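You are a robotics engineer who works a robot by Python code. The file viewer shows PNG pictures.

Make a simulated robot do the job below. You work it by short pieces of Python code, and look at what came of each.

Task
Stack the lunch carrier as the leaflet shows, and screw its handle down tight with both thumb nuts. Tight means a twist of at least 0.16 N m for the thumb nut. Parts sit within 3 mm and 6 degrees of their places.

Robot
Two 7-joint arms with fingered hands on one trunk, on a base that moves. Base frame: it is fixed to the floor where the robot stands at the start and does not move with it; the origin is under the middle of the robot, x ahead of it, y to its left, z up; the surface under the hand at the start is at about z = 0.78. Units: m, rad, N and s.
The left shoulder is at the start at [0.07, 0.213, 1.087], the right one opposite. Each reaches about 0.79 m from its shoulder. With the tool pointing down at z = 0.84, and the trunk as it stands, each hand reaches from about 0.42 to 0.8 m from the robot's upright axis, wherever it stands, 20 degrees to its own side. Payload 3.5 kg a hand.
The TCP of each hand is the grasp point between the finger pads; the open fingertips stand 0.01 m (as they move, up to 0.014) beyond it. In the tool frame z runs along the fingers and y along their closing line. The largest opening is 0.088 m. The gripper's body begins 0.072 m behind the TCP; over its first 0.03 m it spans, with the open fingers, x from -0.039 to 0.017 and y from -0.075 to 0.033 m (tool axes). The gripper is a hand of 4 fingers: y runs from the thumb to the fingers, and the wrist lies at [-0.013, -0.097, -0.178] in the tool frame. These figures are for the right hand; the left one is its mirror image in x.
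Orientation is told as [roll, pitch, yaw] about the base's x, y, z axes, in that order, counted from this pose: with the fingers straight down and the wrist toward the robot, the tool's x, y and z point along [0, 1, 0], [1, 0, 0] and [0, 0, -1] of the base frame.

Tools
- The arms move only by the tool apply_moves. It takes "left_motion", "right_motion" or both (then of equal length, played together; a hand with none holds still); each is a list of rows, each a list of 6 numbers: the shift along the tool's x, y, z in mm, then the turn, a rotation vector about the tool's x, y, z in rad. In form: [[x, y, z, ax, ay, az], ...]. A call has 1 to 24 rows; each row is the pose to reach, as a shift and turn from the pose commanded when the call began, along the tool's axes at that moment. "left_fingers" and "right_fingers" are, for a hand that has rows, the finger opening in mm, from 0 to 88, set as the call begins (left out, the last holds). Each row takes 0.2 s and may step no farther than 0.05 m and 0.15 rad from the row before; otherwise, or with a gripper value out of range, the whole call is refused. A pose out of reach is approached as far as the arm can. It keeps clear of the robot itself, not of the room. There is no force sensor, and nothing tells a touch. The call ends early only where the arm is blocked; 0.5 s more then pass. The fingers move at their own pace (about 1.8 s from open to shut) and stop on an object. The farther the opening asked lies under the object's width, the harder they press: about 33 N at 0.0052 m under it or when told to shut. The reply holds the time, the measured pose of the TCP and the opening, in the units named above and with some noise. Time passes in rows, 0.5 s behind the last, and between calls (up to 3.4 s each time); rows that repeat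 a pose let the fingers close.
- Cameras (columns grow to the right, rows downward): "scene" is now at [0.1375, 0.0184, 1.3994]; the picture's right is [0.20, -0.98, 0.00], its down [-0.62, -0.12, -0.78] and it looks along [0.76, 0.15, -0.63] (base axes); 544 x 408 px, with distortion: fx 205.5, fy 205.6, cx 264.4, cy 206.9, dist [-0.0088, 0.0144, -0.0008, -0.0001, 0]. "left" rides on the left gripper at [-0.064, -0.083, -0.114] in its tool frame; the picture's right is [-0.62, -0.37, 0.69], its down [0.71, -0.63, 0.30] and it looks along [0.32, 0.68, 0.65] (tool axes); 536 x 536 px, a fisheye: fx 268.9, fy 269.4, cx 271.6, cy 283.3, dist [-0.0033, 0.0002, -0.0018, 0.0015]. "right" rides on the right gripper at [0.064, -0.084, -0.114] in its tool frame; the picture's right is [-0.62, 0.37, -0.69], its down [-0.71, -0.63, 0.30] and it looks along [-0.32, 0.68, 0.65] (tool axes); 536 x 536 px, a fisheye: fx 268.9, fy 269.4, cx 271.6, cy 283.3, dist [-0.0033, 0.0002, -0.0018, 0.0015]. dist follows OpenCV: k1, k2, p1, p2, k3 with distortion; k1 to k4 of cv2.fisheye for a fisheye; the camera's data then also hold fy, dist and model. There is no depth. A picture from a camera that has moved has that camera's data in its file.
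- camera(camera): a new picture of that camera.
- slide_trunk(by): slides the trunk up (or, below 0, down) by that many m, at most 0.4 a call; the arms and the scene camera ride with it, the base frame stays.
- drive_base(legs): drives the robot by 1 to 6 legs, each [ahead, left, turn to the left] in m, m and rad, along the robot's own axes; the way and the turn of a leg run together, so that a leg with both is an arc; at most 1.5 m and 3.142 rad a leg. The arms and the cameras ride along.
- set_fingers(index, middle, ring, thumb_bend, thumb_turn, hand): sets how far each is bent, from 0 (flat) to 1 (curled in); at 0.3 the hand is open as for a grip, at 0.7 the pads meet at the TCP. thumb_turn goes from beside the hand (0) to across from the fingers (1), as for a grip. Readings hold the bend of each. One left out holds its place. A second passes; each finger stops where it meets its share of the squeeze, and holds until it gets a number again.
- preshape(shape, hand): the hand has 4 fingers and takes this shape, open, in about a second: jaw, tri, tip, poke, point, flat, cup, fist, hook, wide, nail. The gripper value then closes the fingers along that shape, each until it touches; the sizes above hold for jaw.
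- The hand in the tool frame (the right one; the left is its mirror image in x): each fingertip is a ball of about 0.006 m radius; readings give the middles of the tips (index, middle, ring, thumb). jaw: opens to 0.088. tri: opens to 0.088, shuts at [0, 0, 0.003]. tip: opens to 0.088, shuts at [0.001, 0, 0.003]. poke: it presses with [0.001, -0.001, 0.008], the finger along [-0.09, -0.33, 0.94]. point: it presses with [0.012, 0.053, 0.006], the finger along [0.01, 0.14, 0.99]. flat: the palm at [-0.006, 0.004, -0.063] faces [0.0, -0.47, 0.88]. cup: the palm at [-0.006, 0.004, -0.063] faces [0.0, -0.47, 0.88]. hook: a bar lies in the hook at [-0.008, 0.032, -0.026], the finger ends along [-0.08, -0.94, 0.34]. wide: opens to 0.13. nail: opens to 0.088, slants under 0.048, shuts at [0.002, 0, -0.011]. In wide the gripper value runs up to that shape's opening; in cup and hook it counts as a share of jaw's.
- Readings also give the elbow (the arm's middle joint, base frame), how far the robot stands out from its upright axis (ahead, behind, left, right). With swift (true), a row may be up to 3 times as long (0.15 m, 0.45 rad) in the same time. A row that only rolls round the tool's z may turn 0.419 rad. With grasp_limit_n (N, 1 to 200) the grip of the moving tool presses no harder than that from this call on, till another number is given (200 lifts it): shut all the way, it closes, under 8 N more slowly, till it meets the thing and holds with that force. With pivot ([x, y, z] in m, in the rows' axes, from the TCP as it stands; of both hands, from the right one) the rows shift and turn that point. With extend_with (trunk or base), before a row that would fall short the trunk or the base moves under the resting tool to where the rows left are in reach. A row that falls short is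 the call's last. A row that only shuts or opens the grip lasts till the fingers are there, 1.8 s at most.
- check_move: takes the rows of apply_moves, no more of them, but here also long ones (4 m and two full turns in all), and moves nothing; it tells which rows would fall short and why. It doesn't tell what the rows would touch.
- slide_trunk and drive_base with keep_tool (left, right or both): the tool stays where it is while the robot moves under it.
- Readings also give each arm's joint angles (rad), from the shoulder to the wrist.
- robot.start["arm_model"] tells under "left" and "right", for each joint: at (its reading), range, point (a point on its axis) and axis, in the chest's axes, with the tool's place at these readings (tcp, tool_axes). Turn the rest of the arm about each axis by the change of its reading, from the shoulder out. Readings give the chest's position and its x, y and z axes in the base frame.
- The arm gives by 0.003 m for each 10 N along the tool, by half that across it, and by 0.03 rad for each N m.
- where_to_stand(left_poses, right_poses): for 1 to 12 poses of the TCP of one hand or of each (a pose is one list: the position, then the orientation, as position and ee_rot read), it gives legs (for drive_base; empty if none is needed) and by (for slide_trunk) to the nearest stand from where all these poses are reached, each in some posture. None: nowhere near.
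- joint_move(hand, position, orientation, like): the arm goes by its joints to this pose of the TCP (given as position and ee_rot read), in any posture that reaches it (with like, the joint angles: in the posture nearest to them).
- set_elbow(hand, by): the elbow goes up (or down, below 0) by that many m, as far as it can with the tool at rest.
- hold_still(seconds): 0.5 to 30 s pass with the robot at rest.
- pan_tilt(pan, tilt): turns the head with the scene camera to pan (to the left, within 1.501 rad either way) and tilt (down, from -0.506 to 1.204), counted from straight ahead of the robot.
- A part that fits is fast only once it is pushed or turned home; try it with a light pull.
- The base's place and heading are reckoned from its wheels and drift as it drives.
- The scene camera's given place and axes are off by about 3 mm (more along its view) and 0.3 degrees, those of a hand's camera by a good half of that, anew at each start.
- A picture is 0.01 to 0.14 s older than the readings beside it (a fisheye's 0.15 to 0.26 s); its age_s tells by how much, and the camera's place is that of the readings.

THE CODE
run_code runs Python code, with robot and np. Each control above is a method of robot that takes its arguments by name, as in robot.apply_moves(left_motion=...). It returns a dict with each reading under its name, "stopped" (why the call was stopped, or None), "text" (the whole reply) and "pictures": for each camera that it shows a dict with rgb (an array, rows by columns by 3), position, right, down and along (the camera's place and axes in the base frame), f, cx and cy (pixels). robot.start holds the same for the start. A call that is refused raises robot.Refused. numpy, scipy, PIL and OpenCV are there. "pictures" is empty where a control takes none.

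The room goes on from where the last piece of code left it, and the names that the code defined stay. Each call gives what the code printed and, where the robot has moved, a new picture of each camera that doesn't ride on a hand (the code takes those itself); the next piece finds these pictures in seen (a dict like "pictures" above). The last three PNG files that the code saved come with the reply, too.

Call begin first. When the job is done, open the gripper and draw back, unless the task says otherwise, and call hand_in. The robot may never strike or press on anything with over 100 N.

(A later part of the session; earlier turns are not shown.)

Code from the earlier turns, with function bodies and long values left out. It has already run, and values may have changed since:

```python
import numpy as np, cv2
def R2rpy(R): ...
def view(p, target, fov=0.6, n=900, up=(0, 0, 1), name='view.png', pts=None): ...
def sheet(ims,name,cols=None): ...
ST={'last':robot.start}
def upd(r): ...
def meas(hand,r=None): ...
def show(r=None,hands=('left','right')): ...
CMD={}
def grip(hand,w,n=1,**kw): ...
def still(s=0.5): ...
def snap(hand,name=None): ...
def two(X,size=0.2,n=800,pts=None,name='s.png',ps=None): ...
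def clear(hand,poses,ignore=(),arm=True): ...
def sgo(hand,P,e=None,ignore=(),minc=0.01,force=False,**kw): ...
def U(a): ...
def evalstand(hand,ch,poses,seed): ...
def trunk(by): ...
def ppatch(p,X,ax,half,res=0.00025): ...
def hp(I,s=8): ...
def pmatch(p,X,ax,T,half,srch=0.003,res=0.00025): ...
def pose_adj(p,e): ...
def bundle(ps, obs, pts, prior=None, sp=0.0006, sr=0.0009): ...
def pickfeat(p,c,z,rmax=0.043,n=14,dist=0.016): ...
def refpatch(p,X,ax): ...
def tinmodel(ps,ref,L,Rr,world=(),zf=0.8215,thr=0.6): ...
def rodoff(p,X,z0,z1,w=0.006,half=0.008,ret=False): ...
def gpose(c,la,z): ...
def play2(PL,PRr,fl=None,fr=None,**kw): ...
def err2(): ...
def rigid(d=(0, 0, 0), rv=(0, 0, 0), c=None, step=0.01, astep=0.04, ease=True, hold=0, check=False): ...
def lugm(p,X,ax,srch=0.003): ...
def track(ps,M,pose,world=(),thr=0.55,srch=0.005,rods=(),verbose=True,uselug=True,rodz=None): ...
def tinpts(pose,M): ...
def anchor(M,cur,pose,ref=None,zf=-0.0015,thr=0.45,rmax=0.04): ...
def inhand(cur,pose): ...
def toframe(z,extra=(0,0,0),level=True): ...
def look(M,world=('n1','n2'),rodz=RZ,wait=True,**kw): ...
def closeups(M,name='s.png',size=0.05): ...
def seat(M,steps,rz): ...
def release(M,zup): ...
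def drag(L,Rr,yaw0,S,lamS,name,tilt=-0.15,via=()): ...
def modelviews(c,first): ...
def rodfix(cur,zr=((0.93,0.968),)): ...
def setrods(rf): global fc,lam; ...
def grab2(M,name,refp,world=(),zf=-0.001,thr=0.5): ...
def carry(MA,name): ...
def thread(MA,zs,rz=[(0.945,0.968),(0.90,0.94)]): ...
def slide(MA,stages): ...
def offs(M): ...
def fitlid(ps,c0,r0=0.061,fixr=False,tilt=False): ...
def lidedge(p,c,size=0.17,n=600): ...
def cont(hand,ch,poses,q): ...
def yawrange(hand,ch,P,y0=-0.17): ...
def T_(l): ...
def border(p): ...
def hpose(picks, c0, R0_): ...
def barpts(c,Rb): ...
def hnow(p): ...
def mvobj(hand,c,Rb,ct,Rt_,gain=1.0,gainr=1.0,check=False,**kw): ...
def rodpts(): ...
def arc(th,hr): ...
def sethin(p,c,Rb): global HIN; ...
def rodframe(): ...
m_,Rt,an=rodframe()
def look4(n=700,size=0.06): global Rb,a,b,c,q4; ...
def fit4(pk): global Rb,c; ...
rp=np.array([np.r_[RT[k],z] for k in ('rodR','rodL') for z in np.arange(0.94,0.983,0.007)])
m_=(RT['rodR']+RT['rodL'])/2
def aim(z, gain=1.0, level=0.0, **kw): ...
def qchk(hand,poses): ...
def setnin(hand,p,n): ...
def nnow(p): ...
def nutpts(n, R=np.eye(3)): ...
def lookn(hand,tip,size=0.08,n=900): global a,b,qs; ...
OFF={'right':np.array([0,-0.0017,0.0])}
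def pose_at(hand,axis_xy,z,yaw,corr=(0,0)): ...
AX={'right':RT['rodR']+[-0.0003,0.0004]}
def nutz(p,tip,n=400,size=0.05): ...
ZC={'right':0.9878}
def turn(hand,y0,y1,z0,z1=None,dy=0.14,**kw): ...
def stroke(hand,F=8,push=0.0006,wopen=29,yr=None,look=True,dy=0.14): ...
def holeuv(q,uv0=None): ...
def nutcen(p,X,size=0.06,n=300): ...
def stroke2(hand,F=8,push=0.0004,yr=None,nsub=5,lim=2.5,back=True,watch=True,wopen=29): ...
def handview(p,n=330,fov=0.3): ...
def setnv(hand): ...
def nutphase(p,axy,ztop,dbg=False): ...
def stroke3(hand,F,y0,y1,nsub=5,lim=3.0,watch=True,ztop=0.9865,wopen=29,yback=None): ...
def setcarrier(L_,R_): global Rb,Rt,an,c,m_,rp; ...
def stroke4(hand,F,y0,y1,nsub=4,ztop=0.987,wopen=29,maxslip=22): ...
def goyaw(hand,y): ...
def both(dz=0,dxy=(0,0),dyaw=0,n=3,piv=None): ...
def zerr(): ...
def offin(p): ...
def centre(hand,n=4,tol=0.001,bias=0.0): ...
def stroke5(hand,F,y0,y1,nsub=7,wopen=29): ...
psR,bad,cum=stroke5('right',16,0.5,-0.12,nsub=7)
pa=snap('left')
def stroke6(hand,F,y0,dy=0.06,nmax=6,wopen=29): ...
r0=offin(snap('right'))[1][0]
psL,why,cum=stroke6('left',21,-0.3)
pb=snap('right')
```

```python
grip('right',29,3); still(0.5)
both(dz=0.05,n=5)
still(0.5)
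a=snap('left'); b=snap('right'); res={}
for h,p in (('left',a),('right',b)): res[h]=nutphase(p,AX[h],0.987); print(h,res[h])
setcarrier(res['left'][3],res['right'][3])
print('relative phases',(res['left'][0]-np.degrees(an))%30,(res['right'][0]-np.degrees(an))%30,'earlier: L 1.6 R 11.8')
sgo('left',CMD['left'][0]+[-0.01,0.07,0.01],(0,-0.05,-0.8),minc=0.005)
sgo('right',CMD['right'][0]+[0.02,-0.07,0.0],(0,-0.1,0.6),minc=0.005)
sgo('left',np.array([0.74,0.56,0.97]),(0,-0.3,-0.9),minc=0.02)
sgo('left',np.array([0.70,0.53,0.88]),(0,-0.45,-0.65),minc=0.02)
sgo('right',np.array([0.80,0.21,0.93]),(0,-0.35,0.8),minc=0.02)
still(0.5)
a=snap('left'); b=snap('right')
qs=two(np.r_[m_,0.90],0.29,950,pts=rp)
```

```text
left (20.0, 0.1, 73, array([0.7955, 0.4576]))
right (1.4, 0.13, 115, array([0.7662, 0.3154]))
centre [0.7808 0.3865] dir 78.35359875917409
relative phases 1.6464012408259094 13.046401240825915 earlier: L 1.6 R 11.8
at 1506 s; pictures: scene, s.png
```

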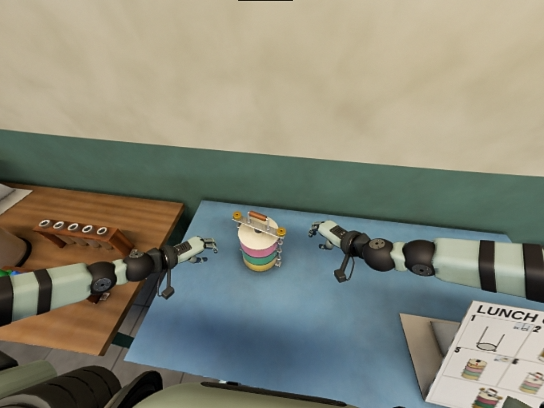

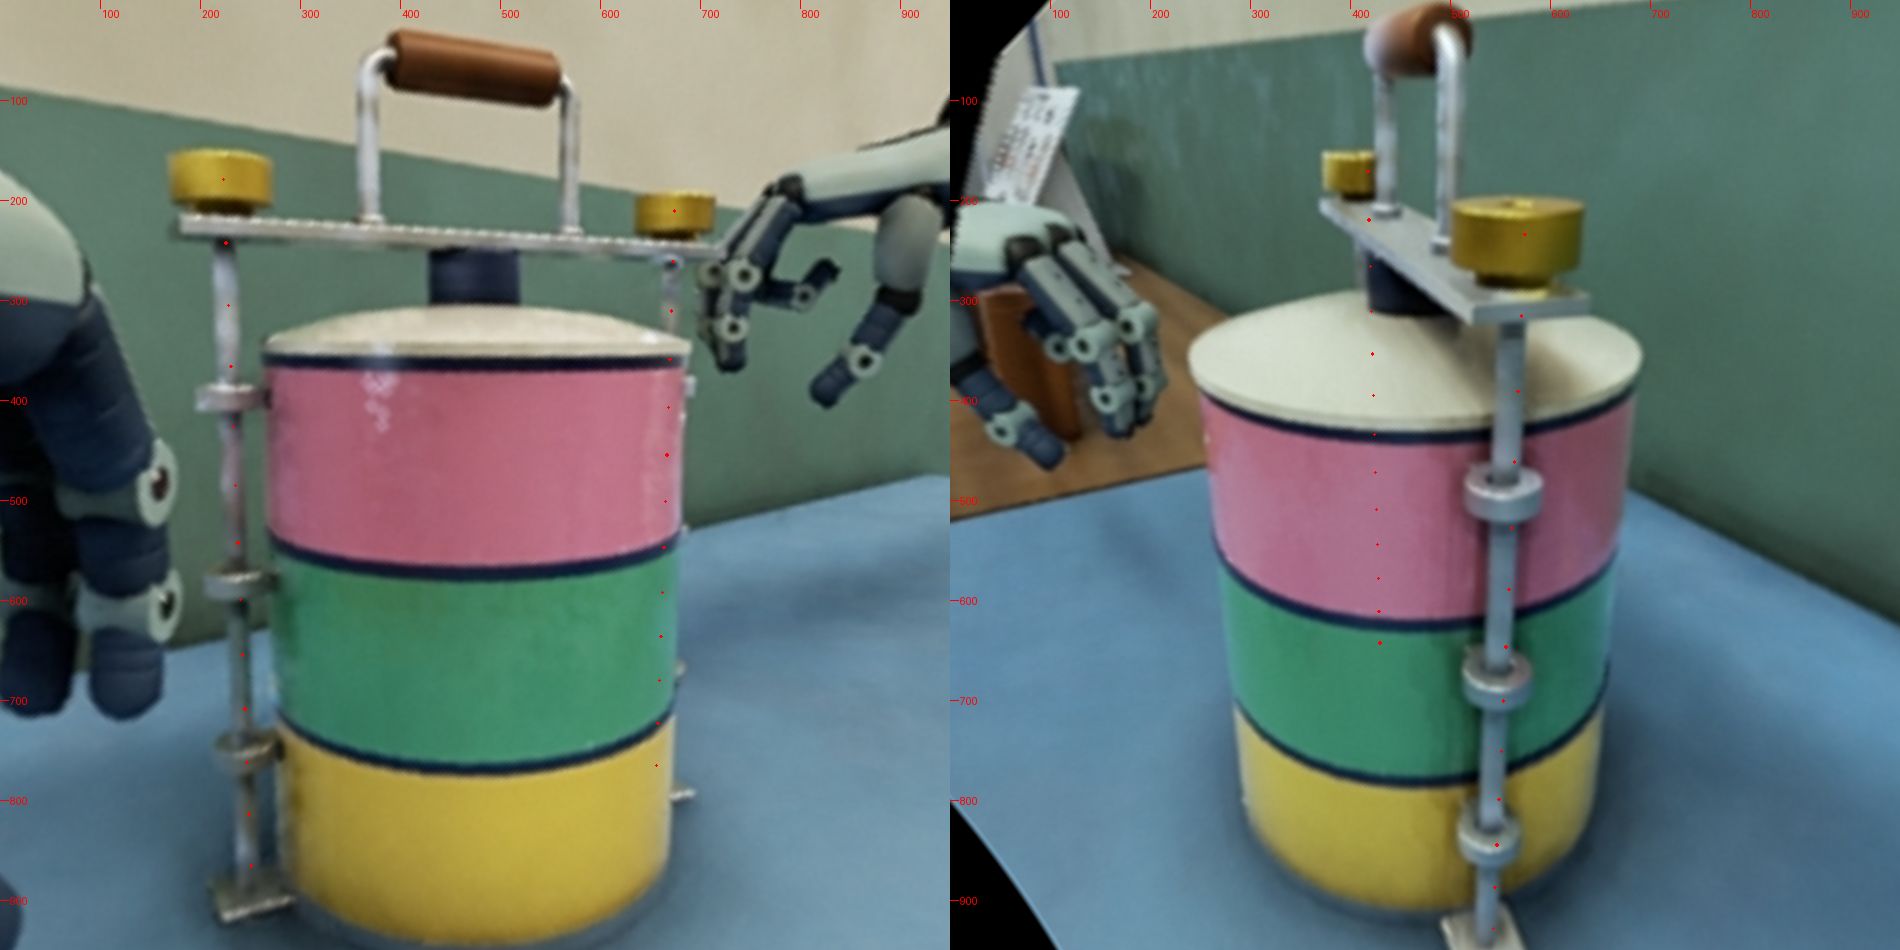

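```python
sgo('left',np.array([0.70,0.60,1.02]),(0,-0.2,-0.5),minc=0.02)
sgo('right',np.array([0.82,0.14,1.06]),(0,-0.1,0.7),minc=0.02)
for h in ('left','right'):
    upd(robot.preshape(shape='jaw',hand=h)); grip(h,80,2,grasp_limit_n=200)
for h in ('left','right'): print(h,clear(h,[CMD[h]]))
hp=ST['last']['head pan, tilt']; print(hp)
upd(robot.pan_tilt(pan=-0.95,tilt=0.7))
s1=snap('scene')
upd(robot.pan_tilt(pan=hp[0],tilt=hp[1]))
still(2)
s2=snap('scene')
q=view(s1,np.array([0.575,-0.29,0.92]),fov=0.85,n=1000,name=None)
q2=view(s2,np.r_[m_,0.9],fov=0.6,n=1000,name=None)
sheet([q['im'],q2['im']],'s.png',2)
show(hands=('left','right'))
```

```text
left {'nutL': 0.119, 'bar': 0.124, 'rodL': 0.127, 'stack': 0.141}
right {'nutR': 0.165, 'wall': 0.167, 'bar': 0.172, 'rodR': 0.173}
[0.101, 0.848]
left p [0.7002 0.5979 1.0189] rpy [-0.006 -0.207 -0.492] w 0.0793 q [ 2.405  1.566  0.969  2.211  0.897 -0.086 -1.456] elb [0.336  0.7748 1.1802]
right p [0.8195 0.1379 1.0589] rpy [ 0.003 -0.103  0.703] w 0.0795 q [ 2.562  0.894  0.682  2.084  0.588 -0.08  -0.955] elb [ 0.553  -0.1408  1.3237]
t 1519.8 base [0.3027, 0.2578, 0.13] chest [0.3049, 0.26, 1.1701]
at 1520 s; pictures: scene, s.png
```

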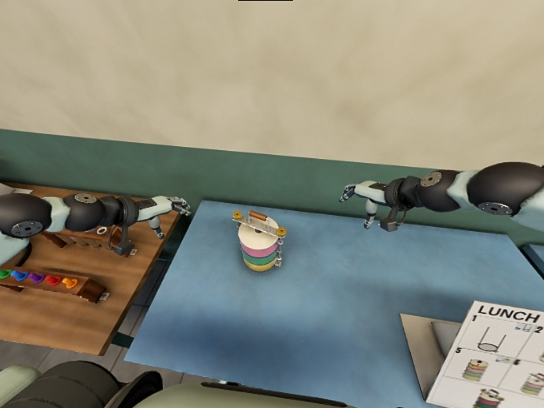

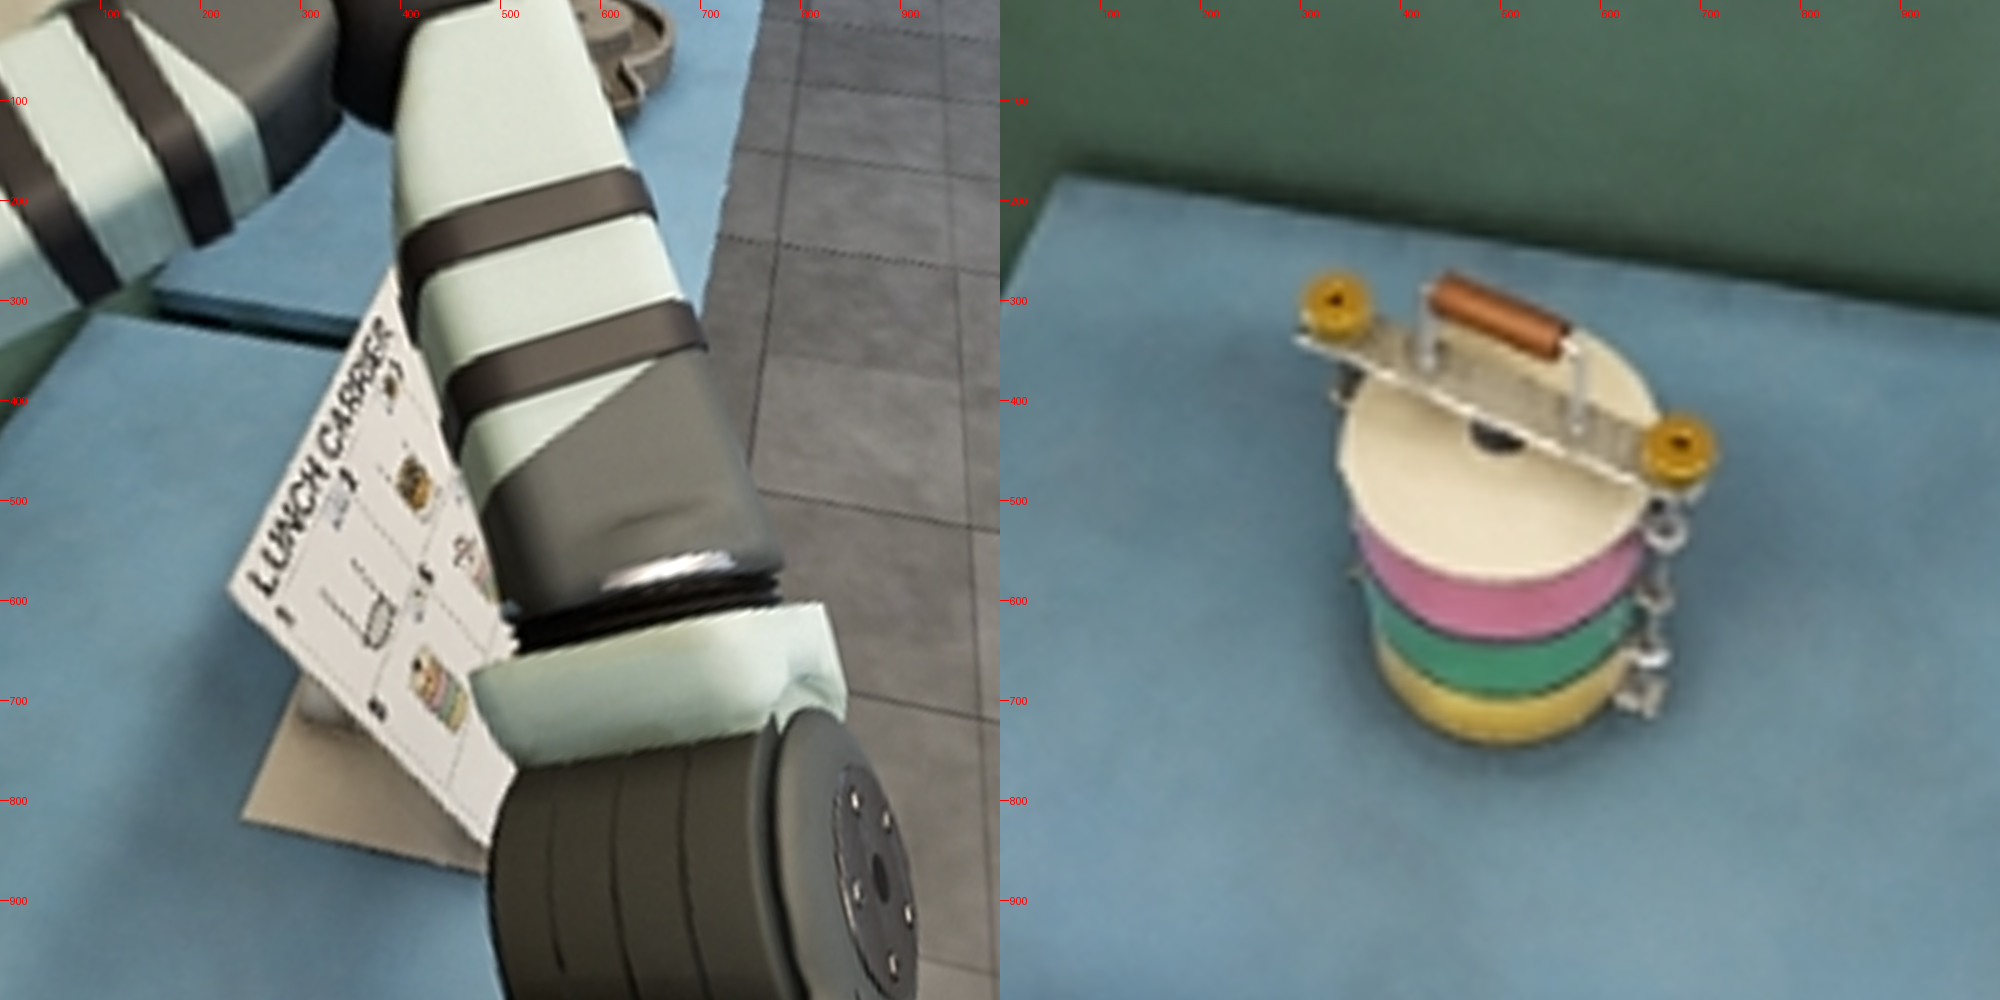

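Request:
hand_in()

```text
Handed in.
```

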